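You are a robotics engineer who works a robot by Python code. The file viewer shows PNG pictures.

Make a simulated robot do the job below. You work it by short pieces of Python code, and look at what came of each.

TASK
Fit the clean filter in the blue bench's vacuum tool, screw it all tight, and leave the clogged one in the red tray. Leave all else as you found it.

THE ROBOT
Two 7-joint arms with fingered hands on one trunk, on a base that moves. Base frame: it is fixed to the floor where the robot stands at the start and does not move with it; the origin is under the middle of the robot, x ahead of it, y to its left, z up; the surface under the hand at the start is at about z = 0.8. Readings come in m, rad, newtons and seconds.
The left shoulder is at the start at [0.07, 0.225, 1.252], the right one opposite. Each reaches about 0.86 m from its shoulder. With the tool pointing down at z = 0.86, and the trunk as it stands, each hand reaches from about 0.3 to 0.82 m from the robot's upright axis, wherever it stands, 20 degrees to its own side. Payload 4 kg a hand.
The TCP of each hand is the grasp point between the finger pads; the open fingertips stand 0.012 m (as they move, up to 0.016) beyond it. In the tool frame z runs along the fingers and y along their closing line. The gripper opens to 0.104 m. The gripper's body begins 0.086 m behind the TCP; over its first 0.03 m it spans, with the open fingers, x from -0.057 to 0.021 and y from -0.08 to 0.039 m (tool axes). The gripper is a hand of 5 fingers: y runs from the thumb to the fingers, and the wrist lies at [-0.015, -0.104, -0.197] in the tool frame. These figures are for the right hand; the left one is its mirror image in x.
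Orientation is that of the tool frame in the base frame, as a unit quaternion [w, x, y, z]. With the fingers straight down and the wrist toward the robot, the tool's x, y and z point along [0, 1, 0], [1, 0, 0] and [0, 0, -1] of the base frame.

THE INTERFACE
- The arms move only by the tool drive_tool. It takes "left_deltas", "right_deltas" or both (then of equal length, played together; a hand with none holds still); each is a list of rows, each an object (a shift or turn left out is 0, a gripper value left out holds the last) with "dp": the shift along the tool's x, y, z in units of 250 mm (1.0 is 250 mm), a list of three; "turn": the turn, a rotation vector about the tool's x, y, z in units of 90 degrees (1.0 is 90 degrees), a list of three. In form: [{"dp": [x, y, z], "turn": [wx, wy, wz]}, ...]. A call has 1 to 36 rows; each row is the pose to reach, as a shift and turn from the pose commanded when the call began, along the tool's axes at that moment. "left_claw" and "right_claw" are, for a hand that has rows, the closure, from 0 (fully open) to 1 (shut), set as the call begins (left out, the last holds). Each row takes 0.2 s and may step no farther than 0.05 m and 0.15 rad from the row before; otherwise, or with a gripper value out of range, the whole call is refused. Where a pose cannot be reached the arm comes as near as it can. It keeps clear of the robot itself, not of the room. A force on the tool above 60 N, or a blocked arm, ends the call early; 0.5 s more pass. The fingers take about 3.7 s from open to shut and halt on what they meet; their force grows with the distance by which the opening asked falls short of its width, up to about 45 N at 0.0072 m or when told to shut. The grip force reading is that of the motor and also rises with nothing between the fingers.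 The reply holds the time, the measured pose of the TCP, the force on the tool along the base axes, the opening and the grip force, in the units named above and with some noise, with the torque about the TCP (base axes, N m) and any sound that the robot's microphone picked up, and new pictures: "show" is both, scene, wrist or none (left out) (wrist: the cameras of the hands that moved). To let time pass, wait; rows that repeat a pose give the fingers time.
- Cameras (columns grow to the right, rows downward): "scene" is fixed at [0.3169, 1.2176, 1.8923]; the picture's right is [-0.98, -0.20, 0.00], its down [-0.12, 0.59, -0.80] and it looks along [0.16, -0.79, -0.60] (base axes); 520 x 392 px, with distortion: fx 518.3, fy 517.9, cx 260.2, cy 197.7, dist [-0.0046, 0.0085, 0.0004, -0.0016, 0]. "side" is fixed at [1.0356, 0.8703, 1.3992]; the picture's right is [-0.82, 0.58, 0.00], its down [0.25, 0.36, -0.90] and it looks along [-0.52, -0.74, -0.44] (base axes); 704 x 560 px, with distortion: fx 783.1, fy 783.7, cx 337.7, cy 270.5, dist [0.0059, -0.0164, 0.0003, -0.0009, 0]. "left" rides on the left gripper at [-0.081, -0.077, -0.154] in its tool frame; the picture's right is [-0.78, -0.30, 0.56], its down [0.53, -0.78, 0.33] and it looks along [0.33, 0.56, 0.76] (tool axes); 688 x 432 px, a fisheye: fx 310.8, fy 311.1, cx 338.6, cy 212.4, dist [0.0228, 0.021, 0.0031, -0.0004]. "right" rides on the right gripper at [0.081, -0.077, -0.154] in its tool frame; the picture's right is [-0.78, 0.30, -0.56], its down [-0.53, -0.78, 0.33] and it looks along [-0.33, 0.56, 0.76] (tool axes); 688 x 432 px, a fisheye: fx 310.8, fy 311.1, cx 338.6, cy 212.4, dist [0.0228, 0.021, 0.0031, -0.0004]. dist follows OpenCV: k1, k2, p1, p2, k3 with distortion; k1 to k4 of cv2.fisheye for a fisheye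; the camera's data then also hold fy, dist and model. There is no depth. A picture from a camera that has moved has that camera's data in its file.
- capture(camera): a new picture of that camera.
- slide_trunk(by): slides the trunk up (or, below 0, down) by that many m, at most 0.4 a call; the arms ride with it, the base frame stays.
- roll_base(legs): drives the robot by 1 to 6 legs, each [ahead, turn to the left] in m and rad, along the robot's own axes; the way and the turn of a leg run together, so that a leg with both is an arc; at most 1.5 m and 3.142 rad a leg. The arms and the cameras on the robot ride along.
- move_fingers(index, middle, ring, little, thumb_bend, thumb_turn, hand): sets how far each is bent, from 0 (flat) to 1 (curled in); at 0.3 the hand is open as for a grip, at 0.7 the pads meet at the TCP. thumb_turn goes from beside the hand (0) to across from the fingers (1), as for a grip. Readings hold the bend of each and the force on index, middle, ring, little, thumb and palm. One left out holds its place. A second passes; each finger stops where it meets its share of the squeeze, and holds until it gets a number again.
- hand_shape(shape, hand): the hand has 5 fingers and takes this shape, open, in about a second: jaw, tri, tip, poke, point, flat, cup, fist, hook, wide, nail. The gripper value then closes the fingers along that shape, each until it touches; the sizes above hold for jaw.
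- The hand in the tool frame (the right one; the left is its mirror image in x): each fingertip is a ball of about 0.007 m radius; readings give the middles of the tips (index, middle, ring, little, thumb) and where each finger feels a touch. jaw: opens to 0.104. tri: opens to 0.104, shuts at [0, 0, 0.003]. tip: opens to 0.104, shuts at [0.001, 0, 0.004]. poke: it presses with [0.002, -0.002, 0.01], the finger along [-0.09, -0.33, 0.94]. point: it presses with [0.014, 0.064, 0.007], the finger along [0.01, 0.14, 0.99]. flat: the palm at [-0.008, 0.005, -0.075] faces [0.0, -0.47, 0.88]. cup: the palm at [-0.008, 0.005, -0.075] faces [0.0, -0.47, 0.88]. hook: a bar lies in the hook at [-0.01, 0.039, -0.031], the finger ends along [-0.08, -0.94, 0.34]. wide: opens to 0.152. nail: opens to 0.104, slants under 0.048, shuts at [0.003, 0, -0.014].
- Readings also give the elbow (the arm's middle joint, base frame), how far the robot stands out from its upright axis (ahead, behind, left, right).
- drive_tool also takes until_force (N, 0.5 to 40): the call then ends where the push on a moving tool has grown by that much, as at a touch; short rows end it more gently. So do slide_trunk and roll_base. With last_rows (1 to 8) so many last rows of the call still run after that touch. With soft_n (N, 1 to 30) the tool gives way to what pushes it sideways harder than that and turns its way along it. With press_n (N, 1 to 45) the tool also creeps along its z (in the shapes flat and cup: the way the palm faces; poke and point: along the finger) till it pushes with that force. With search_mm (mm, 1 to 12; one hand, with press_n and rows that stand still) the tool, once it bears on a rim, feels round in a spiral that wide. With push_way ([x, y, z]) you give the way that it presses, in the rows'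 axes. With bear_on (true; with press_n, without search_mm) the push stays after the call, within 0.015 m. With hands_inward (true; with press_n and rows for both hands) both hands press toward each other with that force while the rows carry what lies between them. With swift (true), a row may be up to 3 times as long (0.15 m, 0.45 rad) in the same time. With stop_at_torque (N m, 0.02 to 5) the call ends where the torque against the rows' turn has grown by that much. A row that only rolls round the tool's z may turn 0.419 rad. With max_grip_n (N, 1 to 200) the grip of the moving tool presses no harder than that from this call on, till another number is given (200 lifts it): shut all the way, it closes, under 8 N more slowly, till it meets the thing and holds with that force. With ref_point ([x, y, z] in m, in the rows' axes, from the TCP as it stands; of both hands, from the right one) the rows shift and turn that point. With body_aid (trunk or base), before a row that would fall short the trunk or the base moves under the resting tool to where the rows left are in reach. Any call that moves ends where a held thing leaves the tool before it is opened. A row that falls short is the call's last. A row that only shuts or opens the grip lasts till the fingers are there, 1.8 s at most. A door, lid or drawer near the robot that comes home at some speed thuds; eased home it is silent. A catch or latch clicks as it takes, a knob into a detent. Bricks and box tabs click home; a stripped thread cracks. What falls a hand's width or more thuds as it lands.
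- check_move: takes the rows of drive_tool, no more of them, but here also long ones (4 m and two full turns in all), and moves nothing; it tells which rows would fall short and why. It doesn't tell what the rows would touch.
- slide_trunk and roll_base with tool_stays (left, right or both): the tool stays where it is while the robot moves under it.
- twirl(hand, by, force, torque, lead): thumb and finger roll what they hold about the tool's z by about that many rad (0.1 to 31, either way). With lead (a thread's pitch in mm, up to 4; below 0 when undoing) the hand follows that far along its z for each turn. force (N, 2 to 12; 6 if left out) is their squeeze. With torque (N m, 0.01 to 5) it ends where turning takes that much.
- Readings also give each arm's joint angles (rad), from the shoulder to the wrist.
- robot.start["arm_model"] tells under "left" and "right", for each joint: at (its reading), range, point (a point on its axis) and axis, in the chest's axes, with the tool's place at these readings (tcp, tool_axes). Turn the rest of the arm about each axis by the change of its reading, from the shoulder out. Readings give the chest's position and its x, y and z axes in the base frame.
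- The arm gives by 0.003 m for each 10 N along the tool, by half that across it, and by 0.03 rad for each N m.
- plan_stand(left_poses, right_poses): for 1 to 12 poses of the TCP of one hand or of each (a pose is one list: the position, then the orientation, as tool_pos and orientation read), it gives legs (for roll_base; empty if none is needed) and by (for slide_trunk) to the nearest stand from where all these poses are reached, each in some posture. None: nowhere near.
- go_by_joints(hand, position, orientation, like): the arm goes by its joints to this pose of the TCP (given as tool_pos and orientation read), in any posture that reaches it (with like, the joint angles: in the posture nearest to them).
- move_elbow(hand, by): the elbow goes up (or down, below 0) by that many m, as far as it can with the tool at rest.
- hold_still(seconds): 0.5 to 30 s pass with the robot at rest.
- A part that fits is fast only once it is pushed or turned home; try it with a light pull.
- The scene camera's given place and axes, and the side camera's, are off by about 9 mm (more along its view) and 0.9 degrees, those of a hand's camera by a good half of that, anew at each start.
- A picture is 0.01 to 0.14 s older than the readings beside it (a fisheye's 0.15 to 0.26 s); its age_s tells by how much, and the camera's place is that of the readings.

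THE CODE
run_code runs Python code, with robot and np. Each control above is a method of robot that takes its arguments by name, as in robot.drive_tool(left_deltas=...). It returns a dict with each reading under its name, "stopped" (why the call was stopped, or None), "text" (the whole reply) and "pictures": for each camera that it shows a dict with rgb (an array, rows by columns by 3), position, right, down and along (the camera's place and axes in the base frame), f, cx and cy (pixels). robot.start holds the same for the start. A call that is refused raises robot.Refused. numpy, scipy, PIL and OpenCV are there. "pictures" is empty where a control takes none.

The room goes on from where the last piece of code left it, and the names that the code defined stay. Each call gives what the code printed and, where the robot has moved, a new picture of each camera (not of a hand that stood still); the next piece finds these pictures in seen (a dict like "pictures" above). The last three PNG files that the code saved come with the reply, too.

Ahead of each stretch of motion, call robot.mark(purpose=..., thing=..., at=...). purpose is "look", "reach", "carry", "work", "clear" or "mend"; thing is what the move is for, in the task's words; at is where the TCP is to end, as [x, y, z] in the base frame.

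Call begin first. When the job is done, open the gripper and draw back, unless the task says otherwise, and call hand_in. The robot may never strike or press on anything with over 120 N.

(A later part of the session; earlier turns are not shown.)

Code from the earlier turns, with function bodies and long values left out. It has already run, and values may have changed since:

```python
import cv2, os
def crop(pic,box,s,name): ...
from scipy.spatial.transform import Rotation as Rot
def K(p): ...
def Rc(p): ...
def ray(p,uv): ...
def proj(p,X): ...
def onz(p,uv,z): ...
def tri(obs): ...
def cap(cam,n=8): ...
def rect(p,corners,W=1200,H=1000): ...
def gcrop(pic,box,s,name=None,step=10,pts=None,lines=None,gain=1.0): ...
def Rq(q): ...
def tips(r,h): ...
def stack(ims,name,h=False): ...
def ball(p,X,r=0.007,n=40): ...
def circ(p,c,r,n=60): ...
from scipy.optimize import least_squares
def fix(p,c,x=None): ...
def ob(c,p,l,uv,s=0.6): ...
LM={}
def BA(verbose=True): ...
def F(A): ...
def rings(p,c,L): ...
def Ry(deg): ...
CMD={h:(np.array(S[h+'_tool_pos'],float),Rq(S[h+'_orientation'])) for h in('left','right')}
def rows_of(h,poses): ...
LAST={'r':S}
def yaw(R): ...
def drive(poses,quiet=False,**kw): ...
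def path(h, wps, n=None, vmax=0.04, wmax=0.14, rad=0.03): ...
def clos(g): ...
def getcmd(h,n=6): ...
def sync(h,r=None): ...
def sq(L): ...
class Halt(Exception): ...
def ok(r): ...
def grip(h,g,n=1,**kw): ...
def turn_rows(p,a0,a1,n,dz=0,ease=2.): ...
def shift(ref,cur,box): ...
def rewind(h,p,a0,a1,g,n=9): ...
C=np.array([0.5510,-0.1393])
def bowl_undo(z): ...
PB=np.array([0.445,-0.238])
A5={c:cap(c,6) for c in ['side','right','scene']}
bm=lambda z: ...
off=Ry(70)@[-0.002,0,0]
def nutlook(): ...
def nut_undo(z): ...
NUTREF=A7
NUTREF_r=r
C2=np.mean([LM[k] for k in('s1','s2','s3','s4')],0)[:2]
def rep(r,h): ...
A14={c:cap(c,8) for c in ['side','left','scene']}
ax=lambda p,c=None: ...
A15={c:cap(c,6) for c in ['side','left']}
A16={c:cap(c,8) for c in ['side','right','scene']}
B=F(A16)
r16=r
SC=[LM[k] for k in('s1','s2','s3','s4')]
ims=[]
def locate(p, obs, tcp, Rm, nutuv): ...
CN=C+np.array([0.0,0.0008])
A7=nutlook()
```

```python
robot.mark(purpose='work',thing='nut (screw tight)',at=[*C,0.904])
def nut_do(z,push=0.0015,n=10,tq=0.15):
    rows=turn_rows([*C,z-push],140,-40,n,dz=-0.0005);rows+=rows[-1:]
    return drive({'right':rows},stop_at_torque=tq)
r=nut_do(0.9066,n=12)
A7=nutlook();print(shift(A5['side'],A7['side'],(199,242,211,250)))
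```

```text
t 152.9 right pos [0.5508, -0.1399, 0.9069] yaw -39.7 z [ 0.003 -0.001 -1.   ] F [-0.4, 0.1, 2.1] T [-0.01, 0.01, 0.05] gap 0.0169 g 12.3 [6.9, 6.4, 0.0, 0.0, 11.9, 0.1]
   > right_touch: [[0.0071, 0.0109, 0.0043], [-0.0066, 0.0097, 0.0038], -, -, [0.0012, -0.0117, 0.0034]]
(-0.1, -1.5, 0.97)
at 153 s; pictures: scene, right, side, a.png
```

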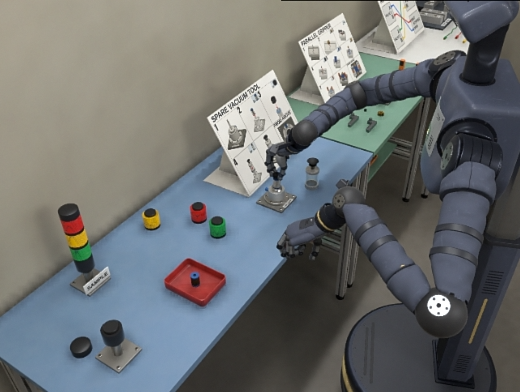

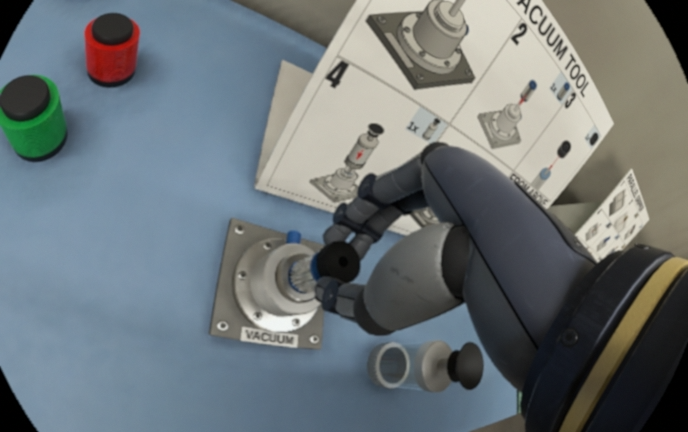

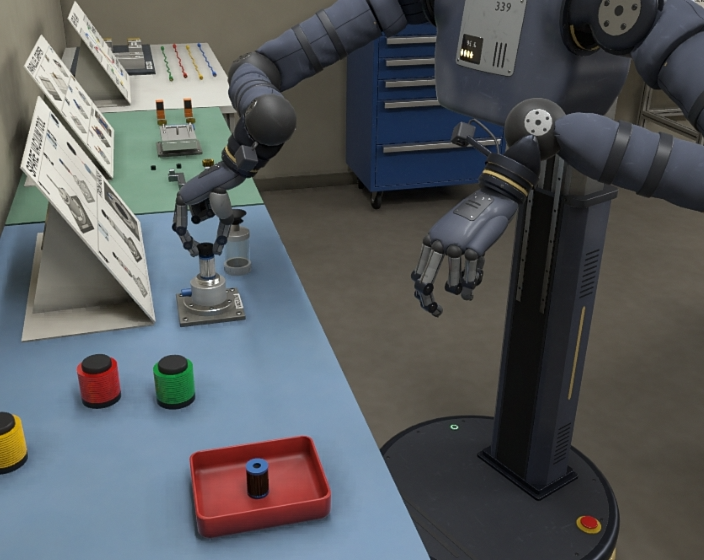

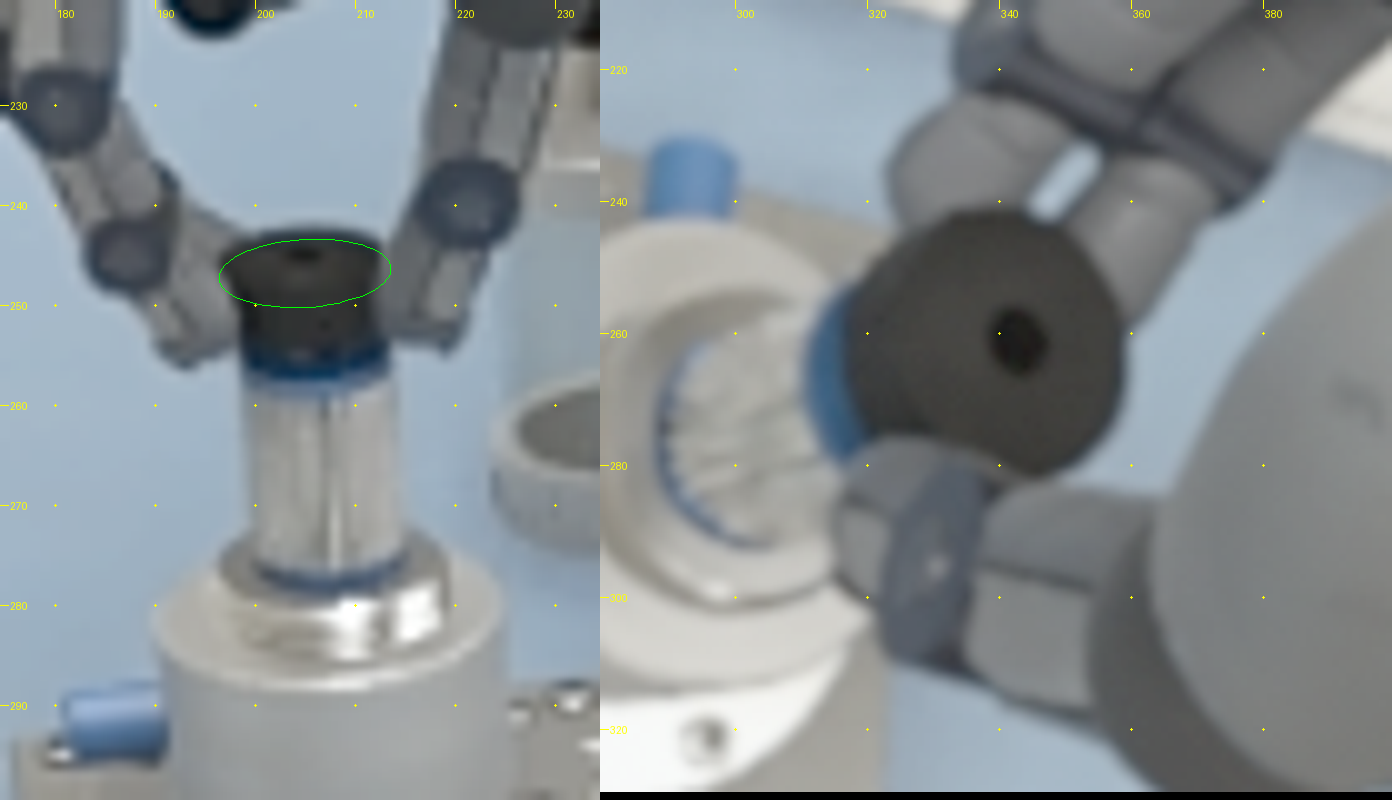

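```python
zn=0.9070;ns=1;prev=-1.5
for i in range(4):
    rewind('right',[*C,zn],-40,140,0.036)
    ok(grip('right',0,1,max_grip_n=12))
    r=nut_do(zn,push=0.0008,n=9);zn-=0.0005;ns+=1
    A7=nutlook();sh=shift(A5['side'],A7['side'],(199,242,211,250));print('STROKES',ns,sh)
    if r['stopped'] or sh[1]<=prev: break
    prev=sh[1]
```

```text
t 156.5 right pos [0.5506, -0.1384, 0.9072] yaw 139.9 z [ 0.002  0.005 -1.   ] F [0.2, 0.1, 0.7] T [-0.05, 0.01, 0.05] gap 0.0352 g 0.1 [0.0, 0.1, 0.1, 0.0, 0.0, 0.0]
t 158.0 right pos [0.5513, -0.1391, 0.9076] yaw 139.7 z [-0.002 -0.001 -1.   ] F [-1.2, -0.1, 0.4] T [0.0, 0.0, 0.01] gap 0.0182 g 12.1 [5.9, 5.1, 0.0, 0.1, 10.8, 0.0]
   > right_touch: [[0.008, 0.0102, 0.0041], [-0.0056, 0.0107, 0.004], -, -, [-0.0002, -0.0118, 0.0017]]
t 160.6 right pos [0.5518, -0.1404, 0.9062] yaw -40.2 z [ 0.003  0.003 -1.   ] F [2.2, 2.8, 1.9] T [0.03, 0.03, 0.04] gap 0.0168 g 12.3 [7.2, 4.2, 0.0, 0.0, 11.4, 0.1]
   > right_touch: [[0.0062, 0.0106, 0.0043], [-0.0058, 0.0096, 0.0041], -, -, [0.001, -0.0123, 0.0021]]
STROKES 2 (0.0, -1.2, 0.97)
t 164.1 right pos [0.5514, -0.1403, 0.9063] yaw 140.2 z [-0.003  0.007 -1.   ] F [-0.4, 0.2, 0.9] T [0.04, -0.01, 0.0] gap 0.0355 g 0.1 [0.0, 0.1, 0.1, 0.0, 0.0, 0.0]
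t 165.6 right pos [0.5517, -0.1406, 0.9063] yaw 139.9 z [-0.003  0.003 -1.   ] F [0.3, 1.0, 0.0] T [0.01, -0.01, -0.02] gap 0.0173 g 8.9 [4.7, 3.8, 0.0, 0.1, 7.5, 0.0]
   > right_touch: [[0.0066, 0.0095, 0.0034], [-0.006, 0.0105, 0.0037], -, -, [0.0004, -0.0121, 0.0029]]
t 168.4 right pos [0.5514, -0.1392, 0.9053] yaw -39.8 z [-0.001  0.002 -1.   ] F [0.7, 1.3, 0.0] T [-0.02, -0.03, 0.0] gap 0.0173 g 10.7 [5.3, 3.5, 0.0, 0.0, 8.5, 0.1]
   > right_touch: [[0.0072, 0.0102, 0.0044], [-0.006, 0.011, 0.0037], -, -, [0.0004, -0.0117, 0.0038]]
STROKES 3 (0.1, -0.9, 0.98)
t 171.9 right pos [0.5525, -0.1389, 0.9066] yaw 140.1 z [-0.003  0.005 -1.   ] F [-0.9, -0.8, 0.1] T [0.0, 0.01, -0.01] gap 0.0351 g 0.1 [0.0, 0.0, 0.1, 0.1, 0.0, 0.1]
t 173.4 right pos [0.5511, -0.1383, 0.9057] yaw 140.0 z [-0.003  0.001 -1.   ] F [0.3, 0.1, 0.3] T [0.0, 0.0, -0.02] gap 0.0195 g 8.8 [3.1, 4.0, 0.0, 0.1, 7.0, 0.0]
   > right_touch: [[0.006, 0.0099, 0.004], [-0.0061, 0.0111, 0.0038], -, -, [0.0002, -0.0122, 0.0018]]
t 176.0 right pos [0.5513, -0.1386, 0.9039] yaw -40.0 z [ 0.003 -0.001 -1.   ] F [2.1, 2.6, -0.4] T [0.02, 0.01, 0.02] gap 0.0189 g 12.1 [6.4, 5.1, 0.0, 0.0, 10.9, 0.0]
   > right_touch: [[0.0062, 0.0113, 0.0019], [-0.0066, 0.0113, 0.0038], -, -, [-0.0001, -0.0122, 0.0029]]
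STROKES 4 (0.0, -0.6, 0.97)
t 179.6 right pos [0.5507, -0.1387, 0.9062] yaw 140.1 z [ 0.001  0.007 -1.   ] F [0.0, -0.3, -0.1] T [0.0, 0.02, 0.05] gap 0.0361 g 0.1 [0.0, 0.0, 0.0, 0.0, 0.0, 0.1]
t 181.1 right pos [0.5511, -0.1387, 0.9057] yaw 139.8 z [ 0.003  0.003 -1.   ] F [-1.0, 0.6, -0.3] T [0.01, 0.0, -0.02] gap 0.0178 g 12.1 [6.0, 5.9, 0.1, 0.0, 10.6, 0.0]
   > right_touch: [[0.0058, 0.0117, 0.0038], [-0.0061, 0.0109, 0.0041], -, -, [-0.0004, -0.0126, 0.0032]]
t 183.6 right pos [0.5511, -0.1391, 0.9046] yaw -40.0 z [ 0.005  0.003 -1.   ] F [0.2, 1.3, 0.0] T [-0.04, 0.01, 0.02] gap 0.0172 g 11.8 [7.0, 5.1, 0.0, 0.0, 11.6, 0.1]
   > right_touch: [[0.0065, 0.0112, 0.0038], [-0.0063, 0.0101, 0.0041], -, -, [0.0014, -0.0111, 0.0033]]
STROKES 5 (0.2, -0.4, 0.98)
at 184 s; pictures: scene, side, a.png
```

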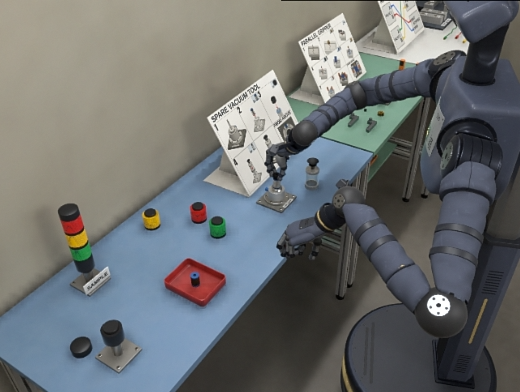

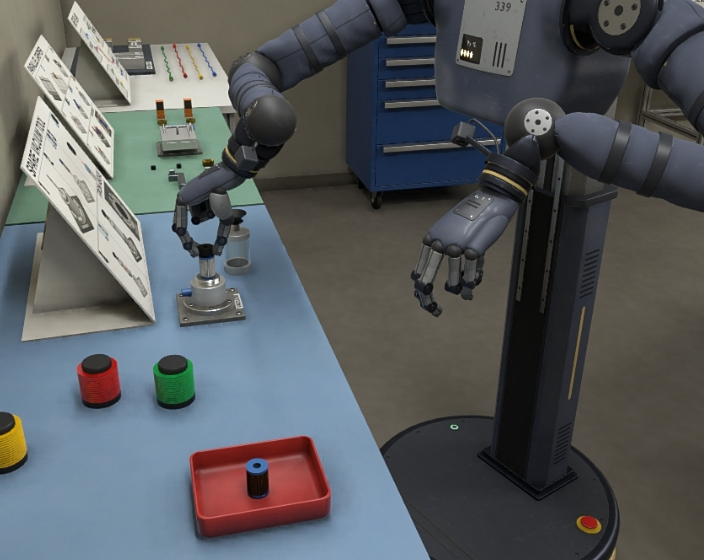

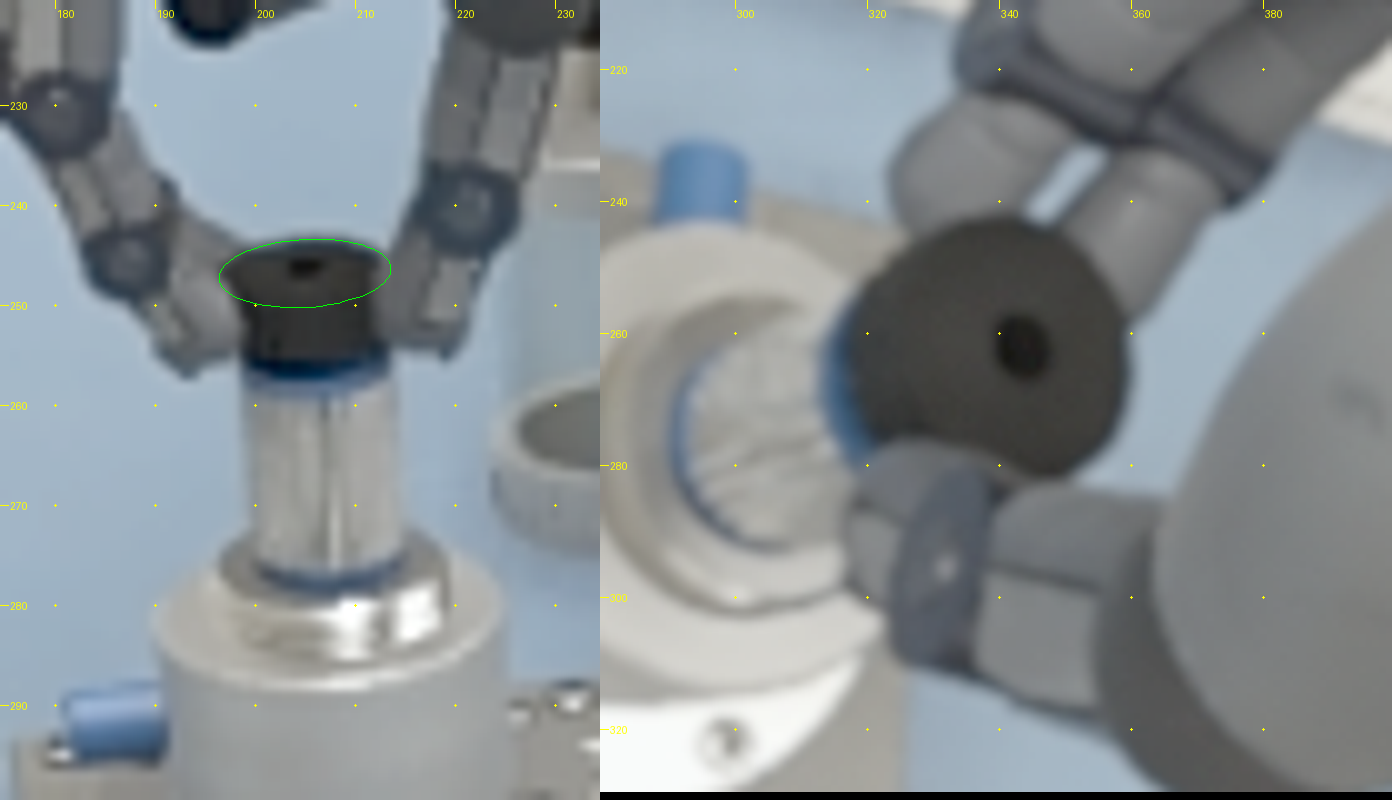

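```python
rewind('right',[*C,0.9048],-40,150,0.036,n=10)
ok(grip('right',0,2,max_grip_n=18))
angs=[142,125,105,85,65,45,28,14]+list(range(2,-101,-8))
rows=[([*C,0.9045-0.0007*(150-a)/250],Ry(a)) for a in angs]
# keep the rotation vector continuous past half a turn
def rows_of(h,poses):
    p0,Rr=CMD[h];out=[];prev=np.zeros(3)
    for p,R in poses:
        v=Rot.from_matrix(Rr.T@R).as_rotvec();m=np.linalg.norm(v)
        if m>1e-6:
            w=v*(m-2*np.pi)/m
            if np.linalg.norm(w-prev)<np.linalg.norm(v-prev): v=w
        prev=v;out.append({'dp':list(map(float,Rr.T@(np.array(p)-p0)/0.25)),'turn':list(map(float,v/(np.pi/2)))})
    return out
t=robot.check_move(right_deltas=rows_of('right',rows))['text'];print(t[:200])
if not t.startswith('every row'): raise Halt(t)
r=drive({'right':rows},stop_at_torque=0.15);print(r['right_fingertips'],yaw(CMD['right'][1]))
A7=nutlook();print(shift(A5['side'],A7['side'],(199,242,211,250)))
```

```text
t 187.3 right pos [0.5517, -0.1394, 0.9065] yaw 150.0 z [ 0.001  0.005 -1.   ] F [-0.3, -0.1, 0.0] T [-0.01, -0.02, 0.04] gap 0.0355 g 0.1 [0.0, 0.1, 0.0, 0.1, 0.0, 0.0]
t 189.0 right pos [0.552, -0.1396, 0.9062] yaw 149.8 z [-0.     0.004 -1.   ] F [-0.1, -0.5, 0.2] T [-0.01, -0.03, -0.03] gap 0.0178 g 12.8 [5.8, 5.3, 0.1, 0.0, 11.0, 0.0]
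   > right_touch: [[0.006, 0.0113, 0.0043], [-0.0061, 0.0119, 0.004], -, -, [-0.0009, -0.0124, 0.003]]
every row is in reach
right fingertips at the last pose, as now bent (base frame): [[0.559, -0.155, 0.9], [0.54, -0.154, 0.9], [0.527, -0.131, 0.966], [0.516, -0.129, 0.971], [0.552, -0.122, 0.901]]
t 193.7 right pos [0.5524, -0.1376, 0.9044] yaw -94.0 z [ 0.006 -0.008 -1.   ] F [1.8, 1.3, 0.7] T [0.05, -0.03, 0.14] gap 0.0169 g 18.2 [10.1, 8.1, 0.1, 0.0, 17.1, 0.0]
   > right_touch: [[0.0058, 0.0096, 0.0025], [-0.0057, 0.0111, 0.0038], -, -, [-0.0025, -0.012, 0.0022]]
[[0.0096, 0.0127, 0.0036], [-0.008, 0.0167, 0.0044], [-0.0255, -0.0038, -0.0663], [-0.0371, -0.0049, -0.0708], [-0.0021, -0.0169, 0.0024]] -94.0
(-6.0, -9.9, 0.68)
at 194 s; pictures: scene, right, side, a.png
```

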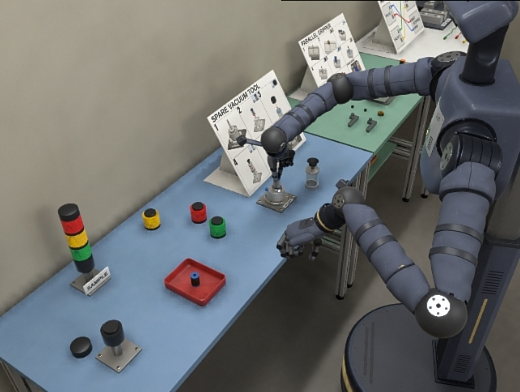

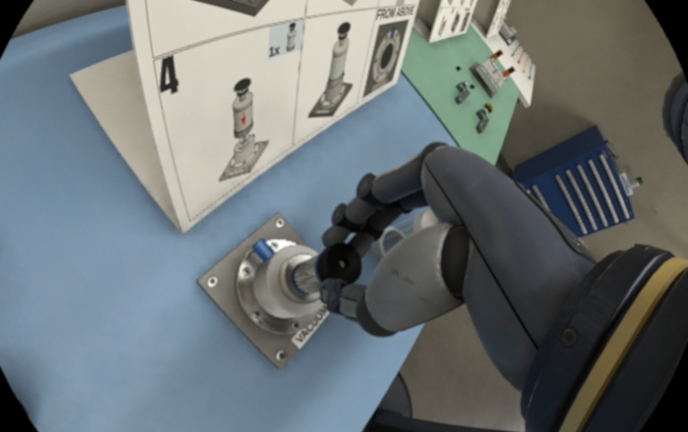

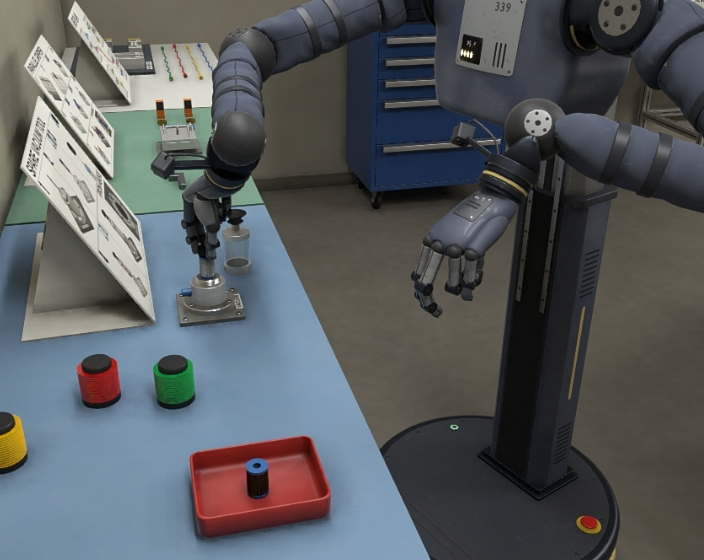

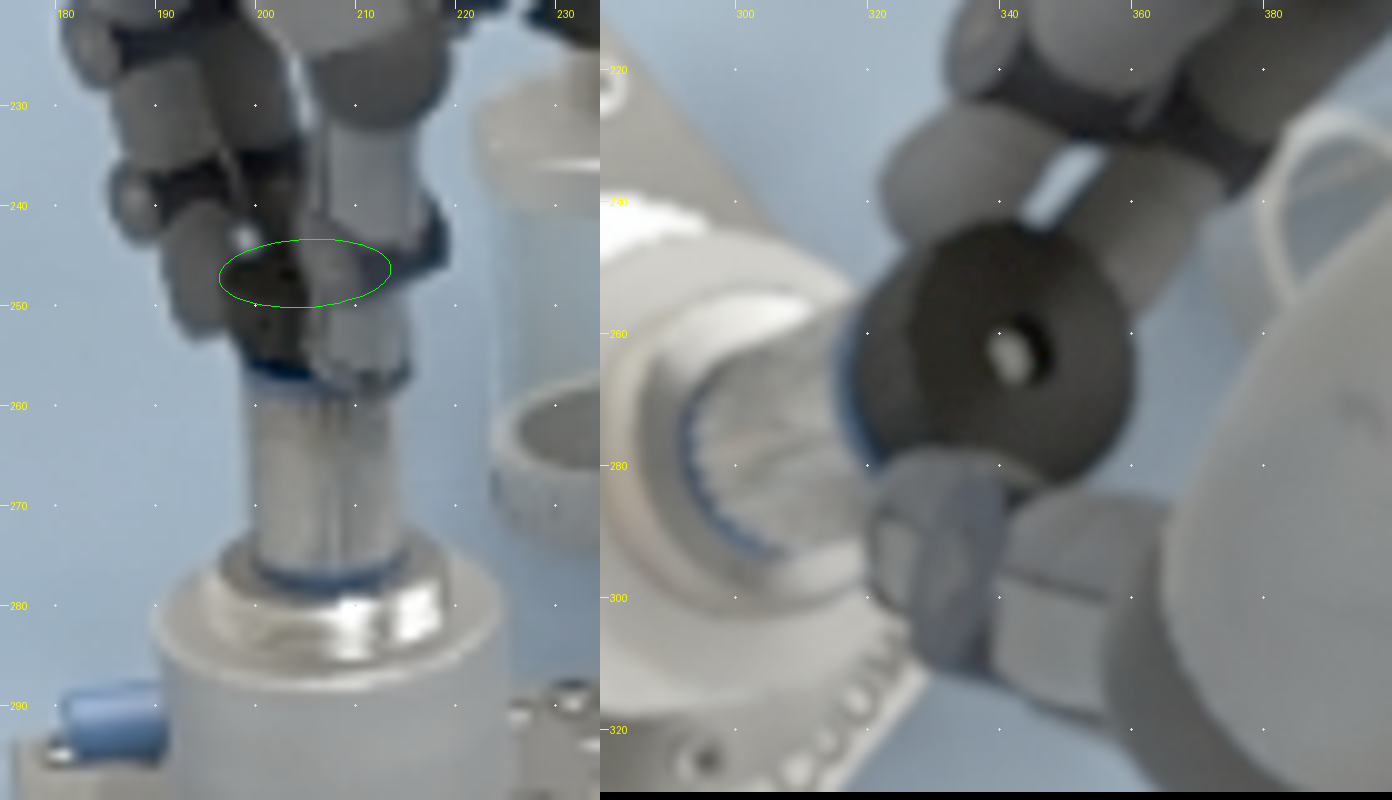

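```python
print([l for l in LAST['r']['text'].split('\n') if 'allow' in l])
z=CMD['right'][0][2]
rows=[([*C,z],Ry(a)) for a in(-98,-102,-106,-110,-110,-110)]
t=robot.check_move(right_deltas=rows_of('right',rows))['text'];print(t[:200])
if not t.startswith('every row'): raise Halt(t)
r=drive({'right':rows},stop_at_torque=0.14);print(r['right_fingertips'],yaw(CMD['right'][1]))
print([l for l in LAST['r']['text'].split('\n') if 'allow' in l])
A7=nutlook()
```

```text
["right joints allow a turn about the tool's z of: [0.349, -2.443]"]
every row is in reach
right fingertips at the last pose, as now bent (base frame): [[0.555, -0.155, 0.901], [0.538, -0.152, 0.9], [0.529, -0.127, 0.97], [0.518, -0.122, 0.975], [0.555, -0.123, 0.902]]
t 194.9 right pos [0.5522, -0.1381, 0.9045] yaw -109.8 z [-0.001 -0.004 -1.   ] F [3.2, 2.0, 0.1] T [0.04, -0.02, 0.22] gap 0.0165 g 17.9 [10.8, 7.1, 0.0, 0.0, 18.0, 0.0]
   > right_touch: [[0.0069, 0.0101, 0.0027], [-0.0065, 0.011, 0.0039], -, -, [-0.0002, -0.0116, 0.0031]]
[[0.0096, 0.0127, 0.0036], [-0.008, 0.0167, 0.0044], [-0.0255, -0.0038, -0.0663], [-0.0371, -0.0049, -0.0708], [-0.0021, -0.0169, 0.0024]] -109.99999999999999
["right joints allow a turn about the tool's z of: [0.175, -2.618]"]
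at 195 s; pictures: scene, right, side, a.png
```

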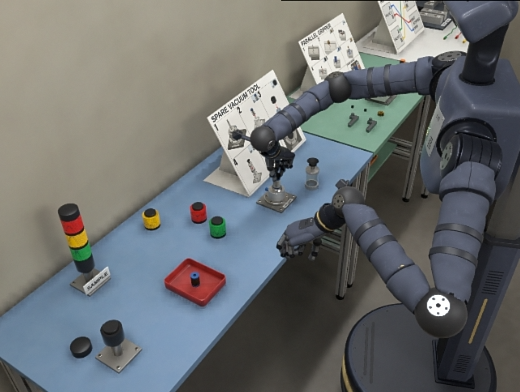

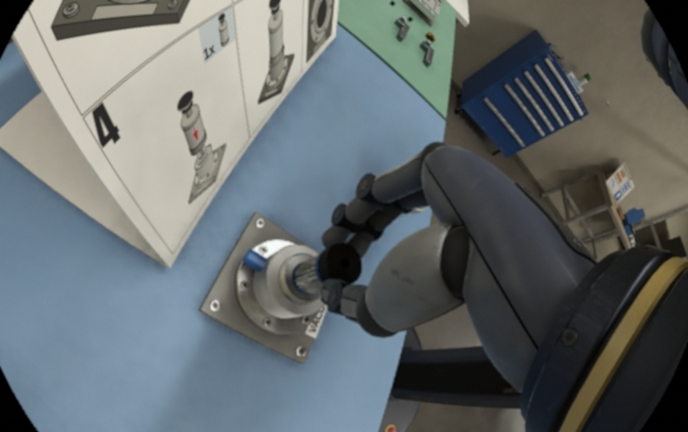

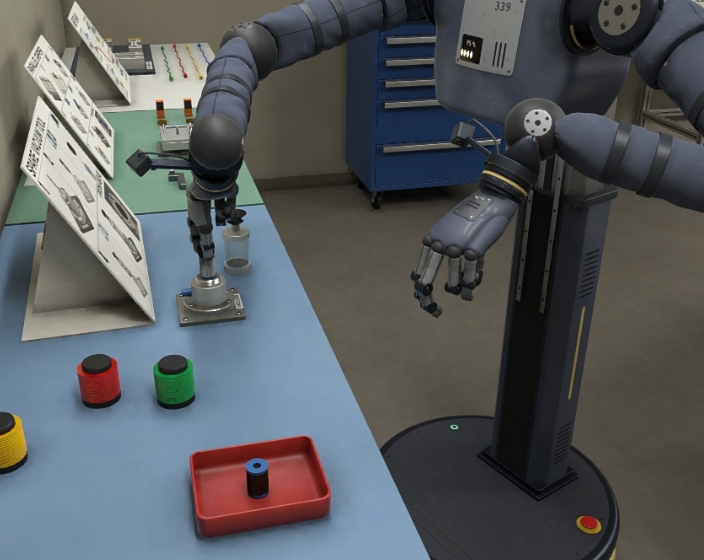

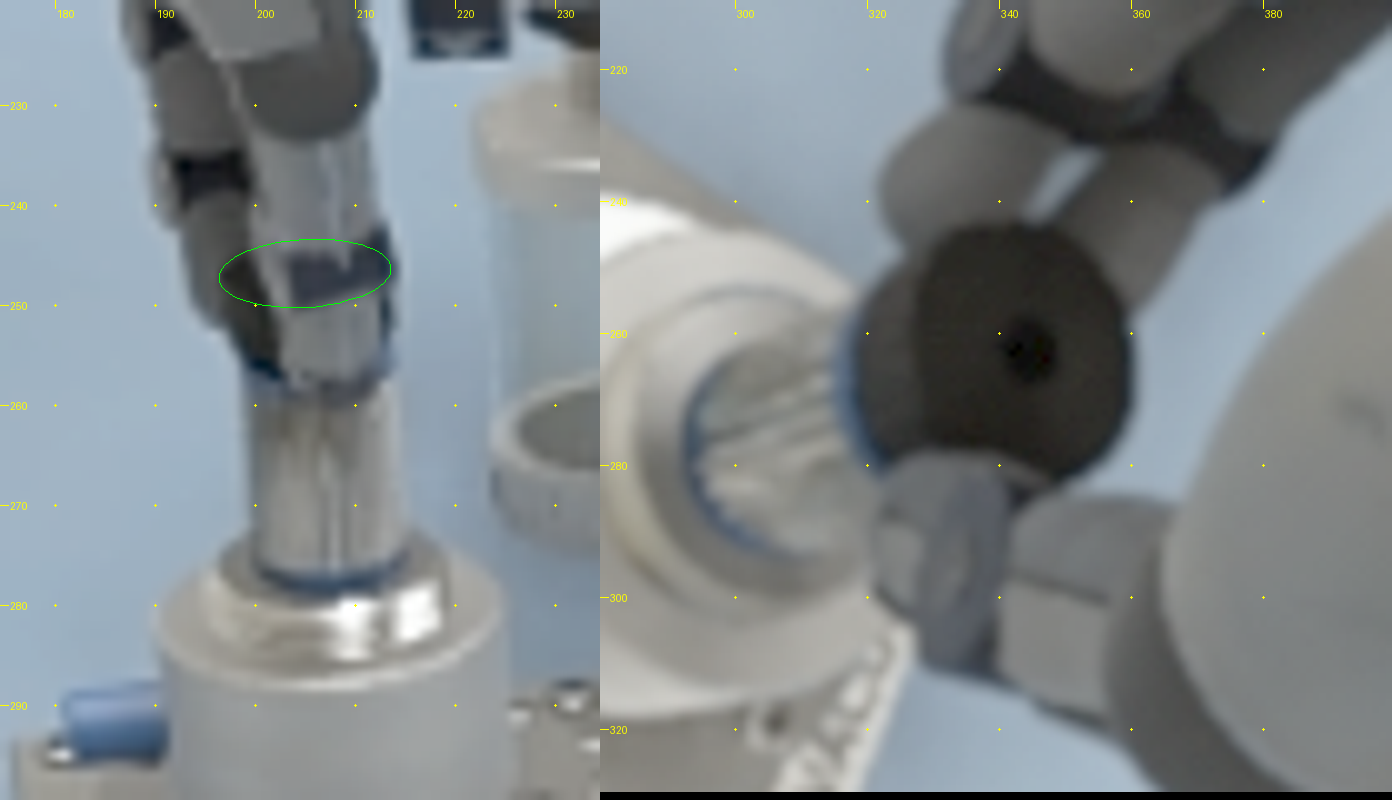

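```python
for end in (-134,-130,-126,-122,-119):
    angs=list(np.linspace(-110,end,int(np.ceil((-110-end)/4))+1))
    rows=[([*C,z],Ry(a)) for a in angs+[end]*2]
    t=robot.check_move(right_deltas=rows_of('right',rows))['text'];print(end,t[:150].split('\n')[0])
    if t.startswith('every row'): break
else: raise Halt('no room')
r=drive({'right':rows},stop_at_torque=0.12,max_grip_n=27);print(r['right_fingertips'],yaw(CMD['right'][1]),r['right_joint angles'])
A7=nutlook()
```

```text
-134 every row is in reach
t 197.7 right pos [0.5525, -0.1392, 0.9046] yaw -128.1 z [ 0.005 -0.01  -1.   ] F [6.5, -4.2, -0.1] T [-0.09, 0.02, 0.09] gap 0.0154 g 26.7 [13.5, 13.3, 0.1, 0.0, 20.4, 0.0]
   > right_touch: [[0.0055, 0.0101, 0.0031], [-0.007, 0.0121, 0.0043], -, -, [0.0013, -0.0112, 0.002]]
   > stopped in row 7 (right hand): the torque grew by the amount asked; the commanded pose is now the measured one
[[0.0077, 0.0126, 0.0036], [-0.0088, 0.0162, 0.004], [-0.0255, -0.0038, -0.0663], [-0.0371, -0.0049, -0.0708], [0.0017, -0.0166, 0.0023]] -128.47168479875228 [1.67, -0.01, -2.442, 0.986, 2.122, -1.593, 3.005]
at 198 s; pictures: scene, right, side, a.png
```

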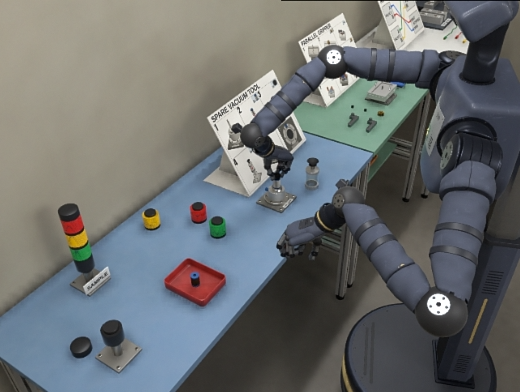

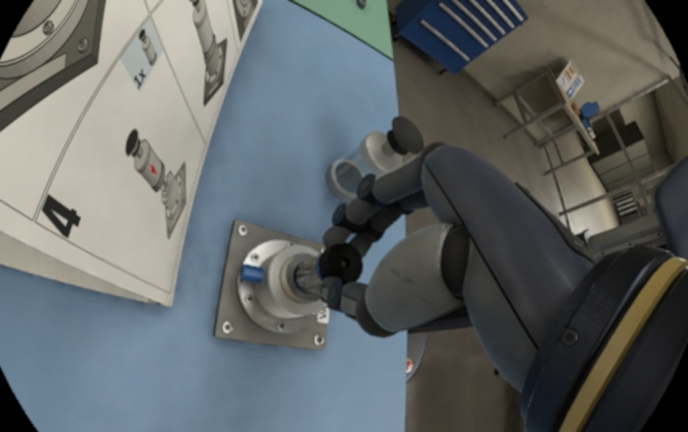

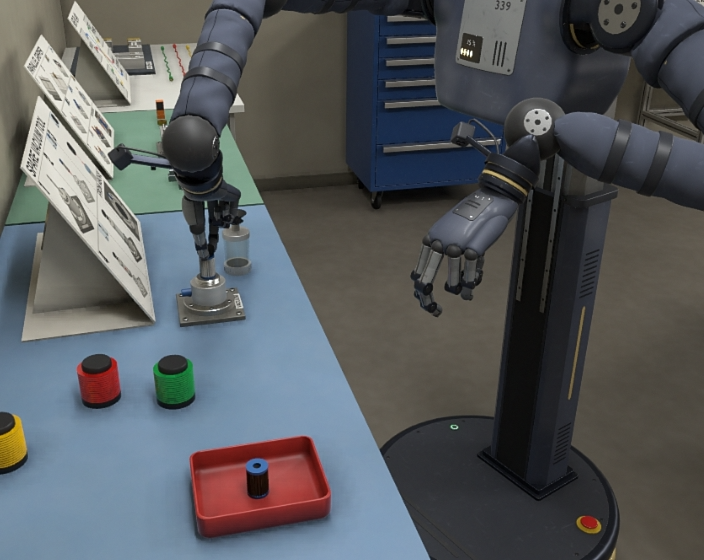

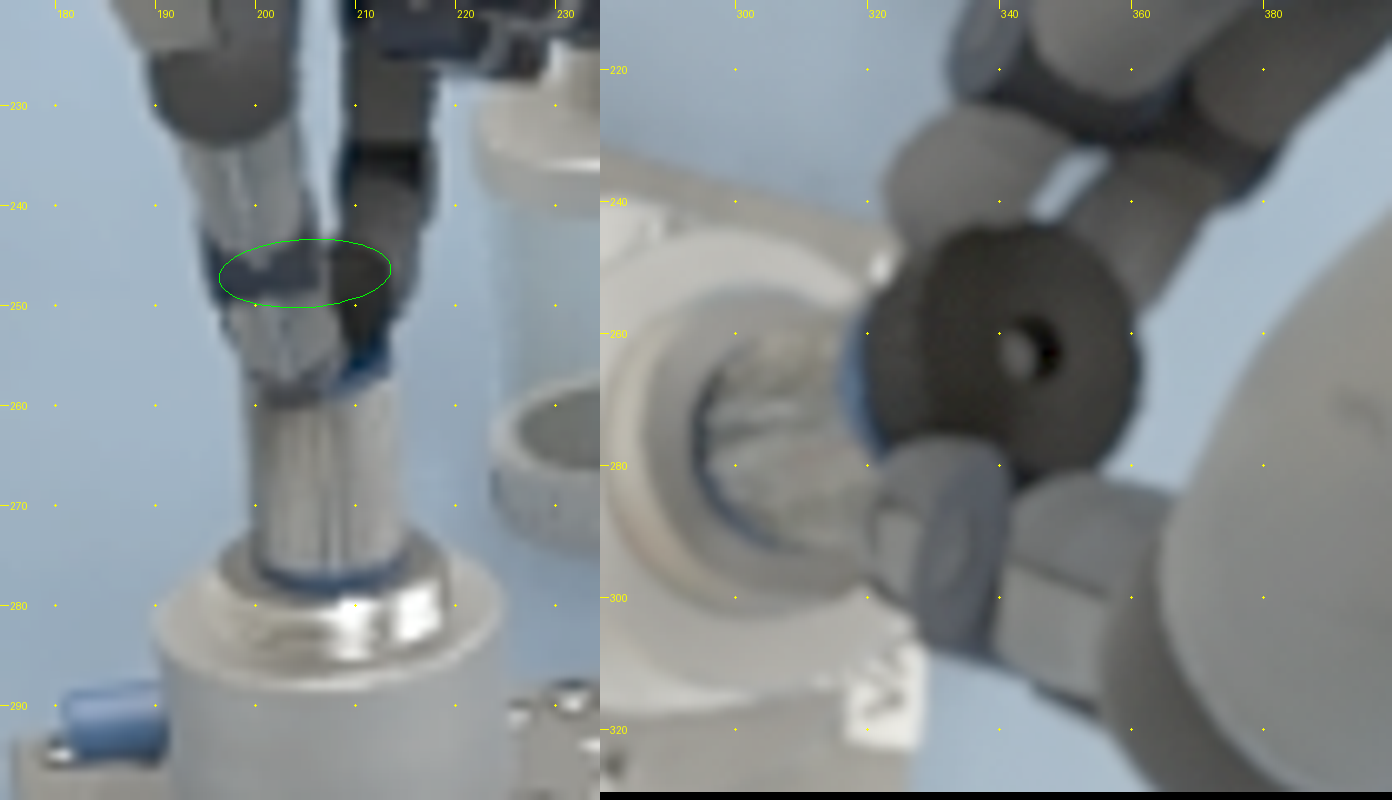

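```python
robot.mark(purpose='clear',thing='nut',at=[*C,0.945])
r=ok(grip('right',0.04))
robot.mark(purpose='reach',thing='bowl of the vacuum tool',at=[*PB,0.872])
PB2=np.array([0.4455,-0.238])
rows=path('right',[([*C,0.948],Ry(-65)),(np.r_[PB2,0.95]+off,Ry(60)),(np.r_[PB2,0.922]+off,Ry(70))],vmax=0.02,wmax=0.24,rad=0.02)
rows+=rows[-1:]
t=robot.check_move(right_deltas=rows_of('right',rows))['text'];print(len(rows),t[:150].split('\n')[0])
if not t.startswith('every row'): raise Halt(t)
try: r=ok(drive({'right':rows},right_claw=clos(0.064)))
except robot.Refused as e:
    print('refused',e)
    rows=path('right',[([*C,0.948],Ry(-65)),(np.r_[PB2,0.95]+off,Ry(60)),(np.r_[PB2,0.922]+off,Ry(70))],vmax=0.02,wmax=0.145,rad=0.02)
    r=ok(drive({'right':rows+rows[-1:]},right_claw=clos(0.064)))
print(r['right_joint angles'],r['right_elbow'])
A17={c:cap(c,8) for c in ['side','right']};B=F(A17);T2=tips(r,'right')
print('nut',shift(A5['side'],A17['side'],(195,241,216,253)))
gcrop(B['side'],(165,170,285,330),7,'a.png',10,None,rings(B['side'],PB2,bm(0.8725))+[ball(B['side'],t) for t in T2],1.5)
gcrop(B['right'],(220,190,420,350),5,'b.png',20,None,rings(B['right'],PB2,bm(0.8725))+[ball(B['right'],t) for t in T2],1.3)
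stack([gcrop(A['side'],(190,238,222,288),18,None,5,None,None,1.6) for A in(A5,A17)],'c.png',True)
```

```text
t 199.6 right pos [0.5528, -0.1403, 0.9036] yaw -127.8 z [ 0.008 -0.013 -1.   ] F [0.0, -0.7, -0.3] T [0.01, 0.0, -0.03] gap 0.0417 g 0.1 [0.0, 0.1, 0.0, 0.0, 0.0, 0.1]
19 every row is in reach
refused row 2 steps farther than a row can; nothing moved
t 205.4 right pos [0.4476, -0.2389, 0.9221] yaw 70.1 z [ 0.002 -0.    -1.   ] F [0.3, -0.3, 0.1] T [-0.02, 0.0, 0.0] gap 0.0631 g 0.0 [0.1, 0.0, 0.0, 0.1, 0.1, 0.0]
[1.592, 1.192, -2.037, 1.932, 1.883, -0.607, -0.764] [0.2069, -0.5245, 1.2474]
nut (0.0, 0.0, 1.0)
at 205 s; pictures: scene, right, side, a.png, b.png, c.png
```

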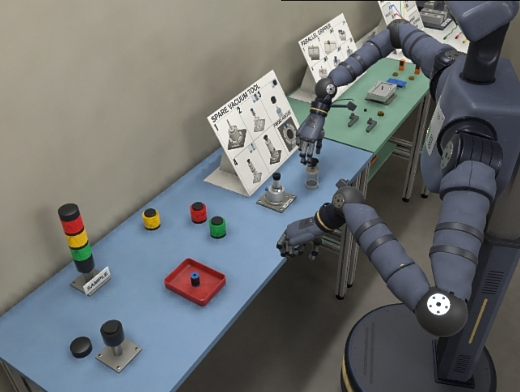

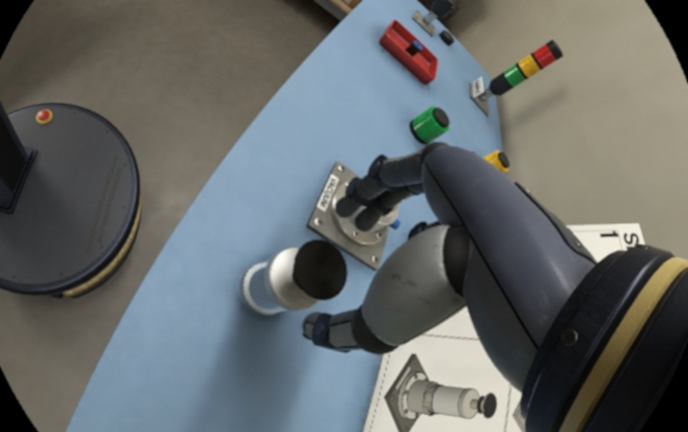

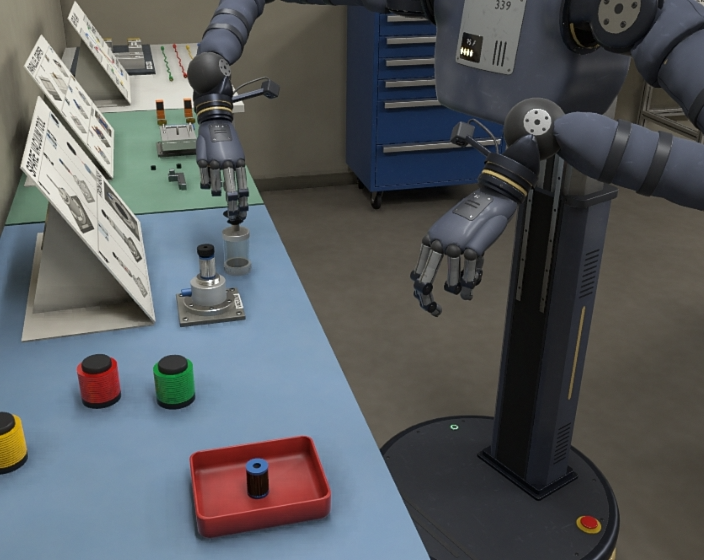

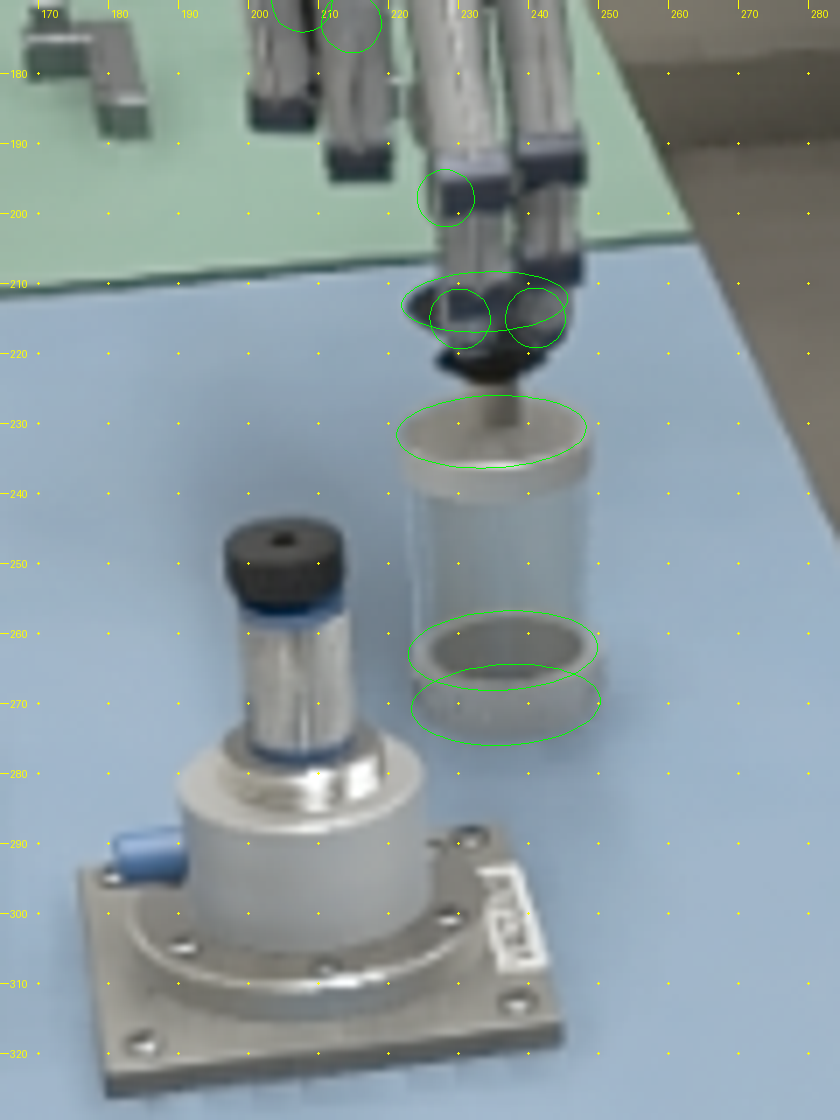

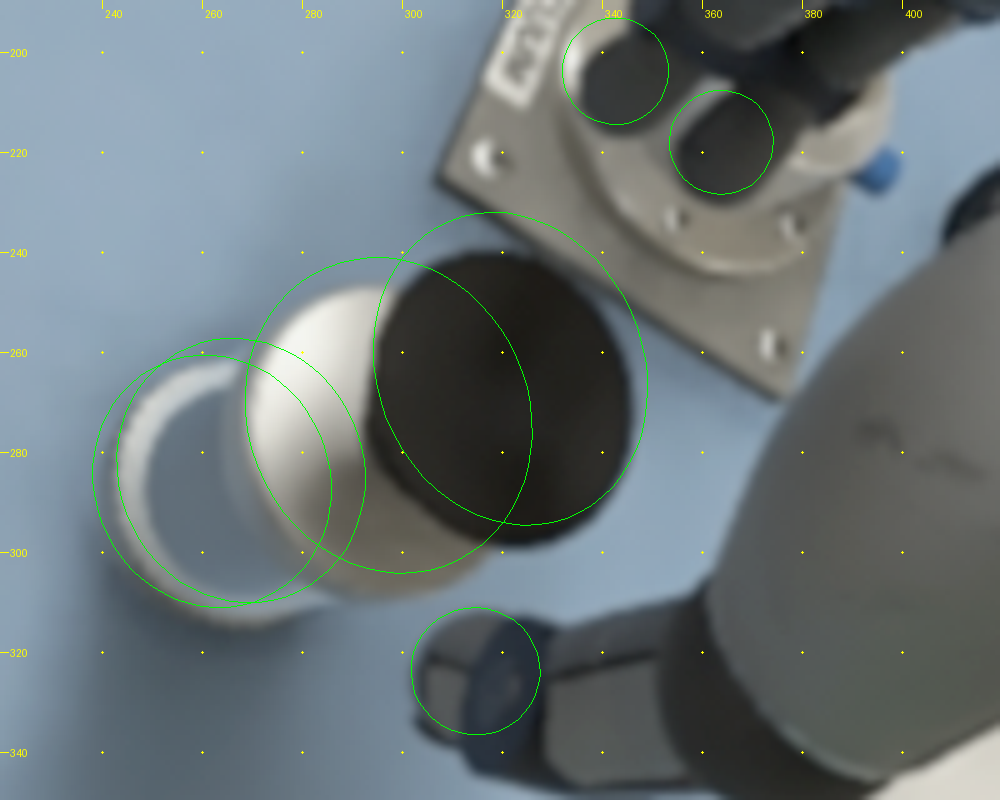

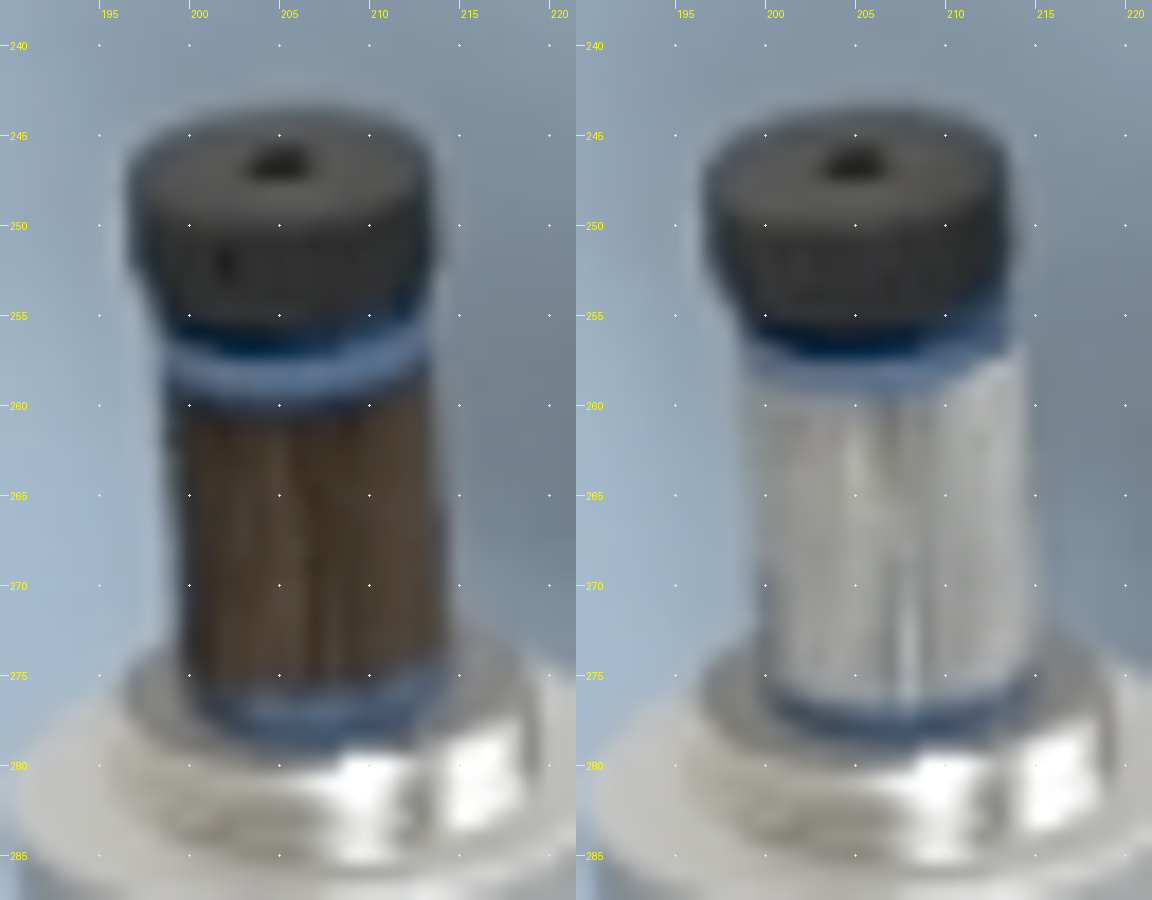

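```python
def ecc(ref,cur,box):
    a=cv2.cvtColor(ref['rgb'],cv2.COLOR_RGB2GRAY).astype(float);b=cv2.cvtColor(cur['rgb'],cv2.COLOR_RGB2GRAY).astype(float)
    from scipy.ndimage import map_coordinates
    vv,uu=np.mgrid[box[1]:box[3],box[0]:box[2]];t=a[vv,uu];o=20;bb=b[box[1]-o:box[3]+o,box[0]-o:box[2]+o]
    s=least_squares(lambda x:(map_coordinates(bb,[vv-box[1]+o+x[1],uu-box[0]+o+x[0]],order=3)*x[2]+x[3]-t).ravel(),[0,0,1,0]);return s.x[:2].round(3)
print('nut fine',ecc(A5['side'],A17['side'],(194,241,217,250)),'base',ecc(A5['side'],A17['side'],(175,300,245,328)))
p=B['right'];g=cv2.cvtColor(p['rgb'],cv2.COLOR_RGB2GRAY)
m=(g[230:310,285:355]<62).astype(np.uint8);cs,_=cv2.findContours(m,cv2.RETR_EXTERNAL,cv2.CHAIN_APPROX_NONE);c_=max(cs,key=len)[:,0]+[285,230]
c_=c_[c_[:,0]>303]
for z in(0.905,0.907,0.909):
    Q=np.array([onz(p,u,z)[:2] for u in c_]);s=least_squares(lambda x:np.linalg.norm(Q-x[:2],axis=1)-x[2],[*PB2,.02]);print(z,s.x.round(4),s.fun.std())
print('screws',proj(p,SC).round(1))
print(onz(B['side'],(234.2,212.3),0.907), tri([(B['side'],(234.2,212.3)),(p,(320,269))]))
for A,c in((A14,'left'),(A16,'right'),(A15,'left')):
    p=fix(A[c],c);u=proj(p,[*PB2,0.907])[0].astype(int);g=cv2.cvtColor(p['rgb'],cv2.COLOR_RGB2GRAY)
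    m=(g[u[1]-55:u[1]+55,u[0]-55:u[0]+55]<70).astype(np.uint8);cs,_=cv2.findContours(m,cv2.RETR_EXTERNAL,cv2.CHAIN_APPROX_NONE);c_=max(cs,key=len)[:,0]+u-55
    Q=np.array([onz(p,u,0.907)[:2] for u in c_]);s=least_squares(lambda x:np.linalg.norm(Q-x[:2],axis=1)-x[2],[*PB2,.02],loss='cauchy',f_scale=.0004);print(c,s.x.round(4),s.fun.std())
```

```text
nut fine [-0.029 -0.013] base [-0.002 -0.003]
0.905 [ 0.4462 -0.2397  0.0202] 0.0023337468157486386
0.907 [ 0.445  -0.2403  0.02  ] 0.002305405186087453
0.909 [ 0.4438 -0.2409  0.0197] 0.0022770635564162986
screws [[392.  204.4]
 [343.7 166. ]
 [319.5 218.7]
 [376.  258. ]]
[ 0.44428141 -0.23867097  0.907     ] (array([ 0.44340309, -0.24176597,  0.90602581]), [0.0007, 0.0007])
left [ 0.4469 -0.238   0.0194] 0.00020961513234526264
right [ 0.4485 -0.2387  0.019 ] 0.014537432507499138
left [ 0.4444 -0.2378  0.0197] 0.0006045841849346366
at 205 s; pictures: none, as the robot has not moved
```

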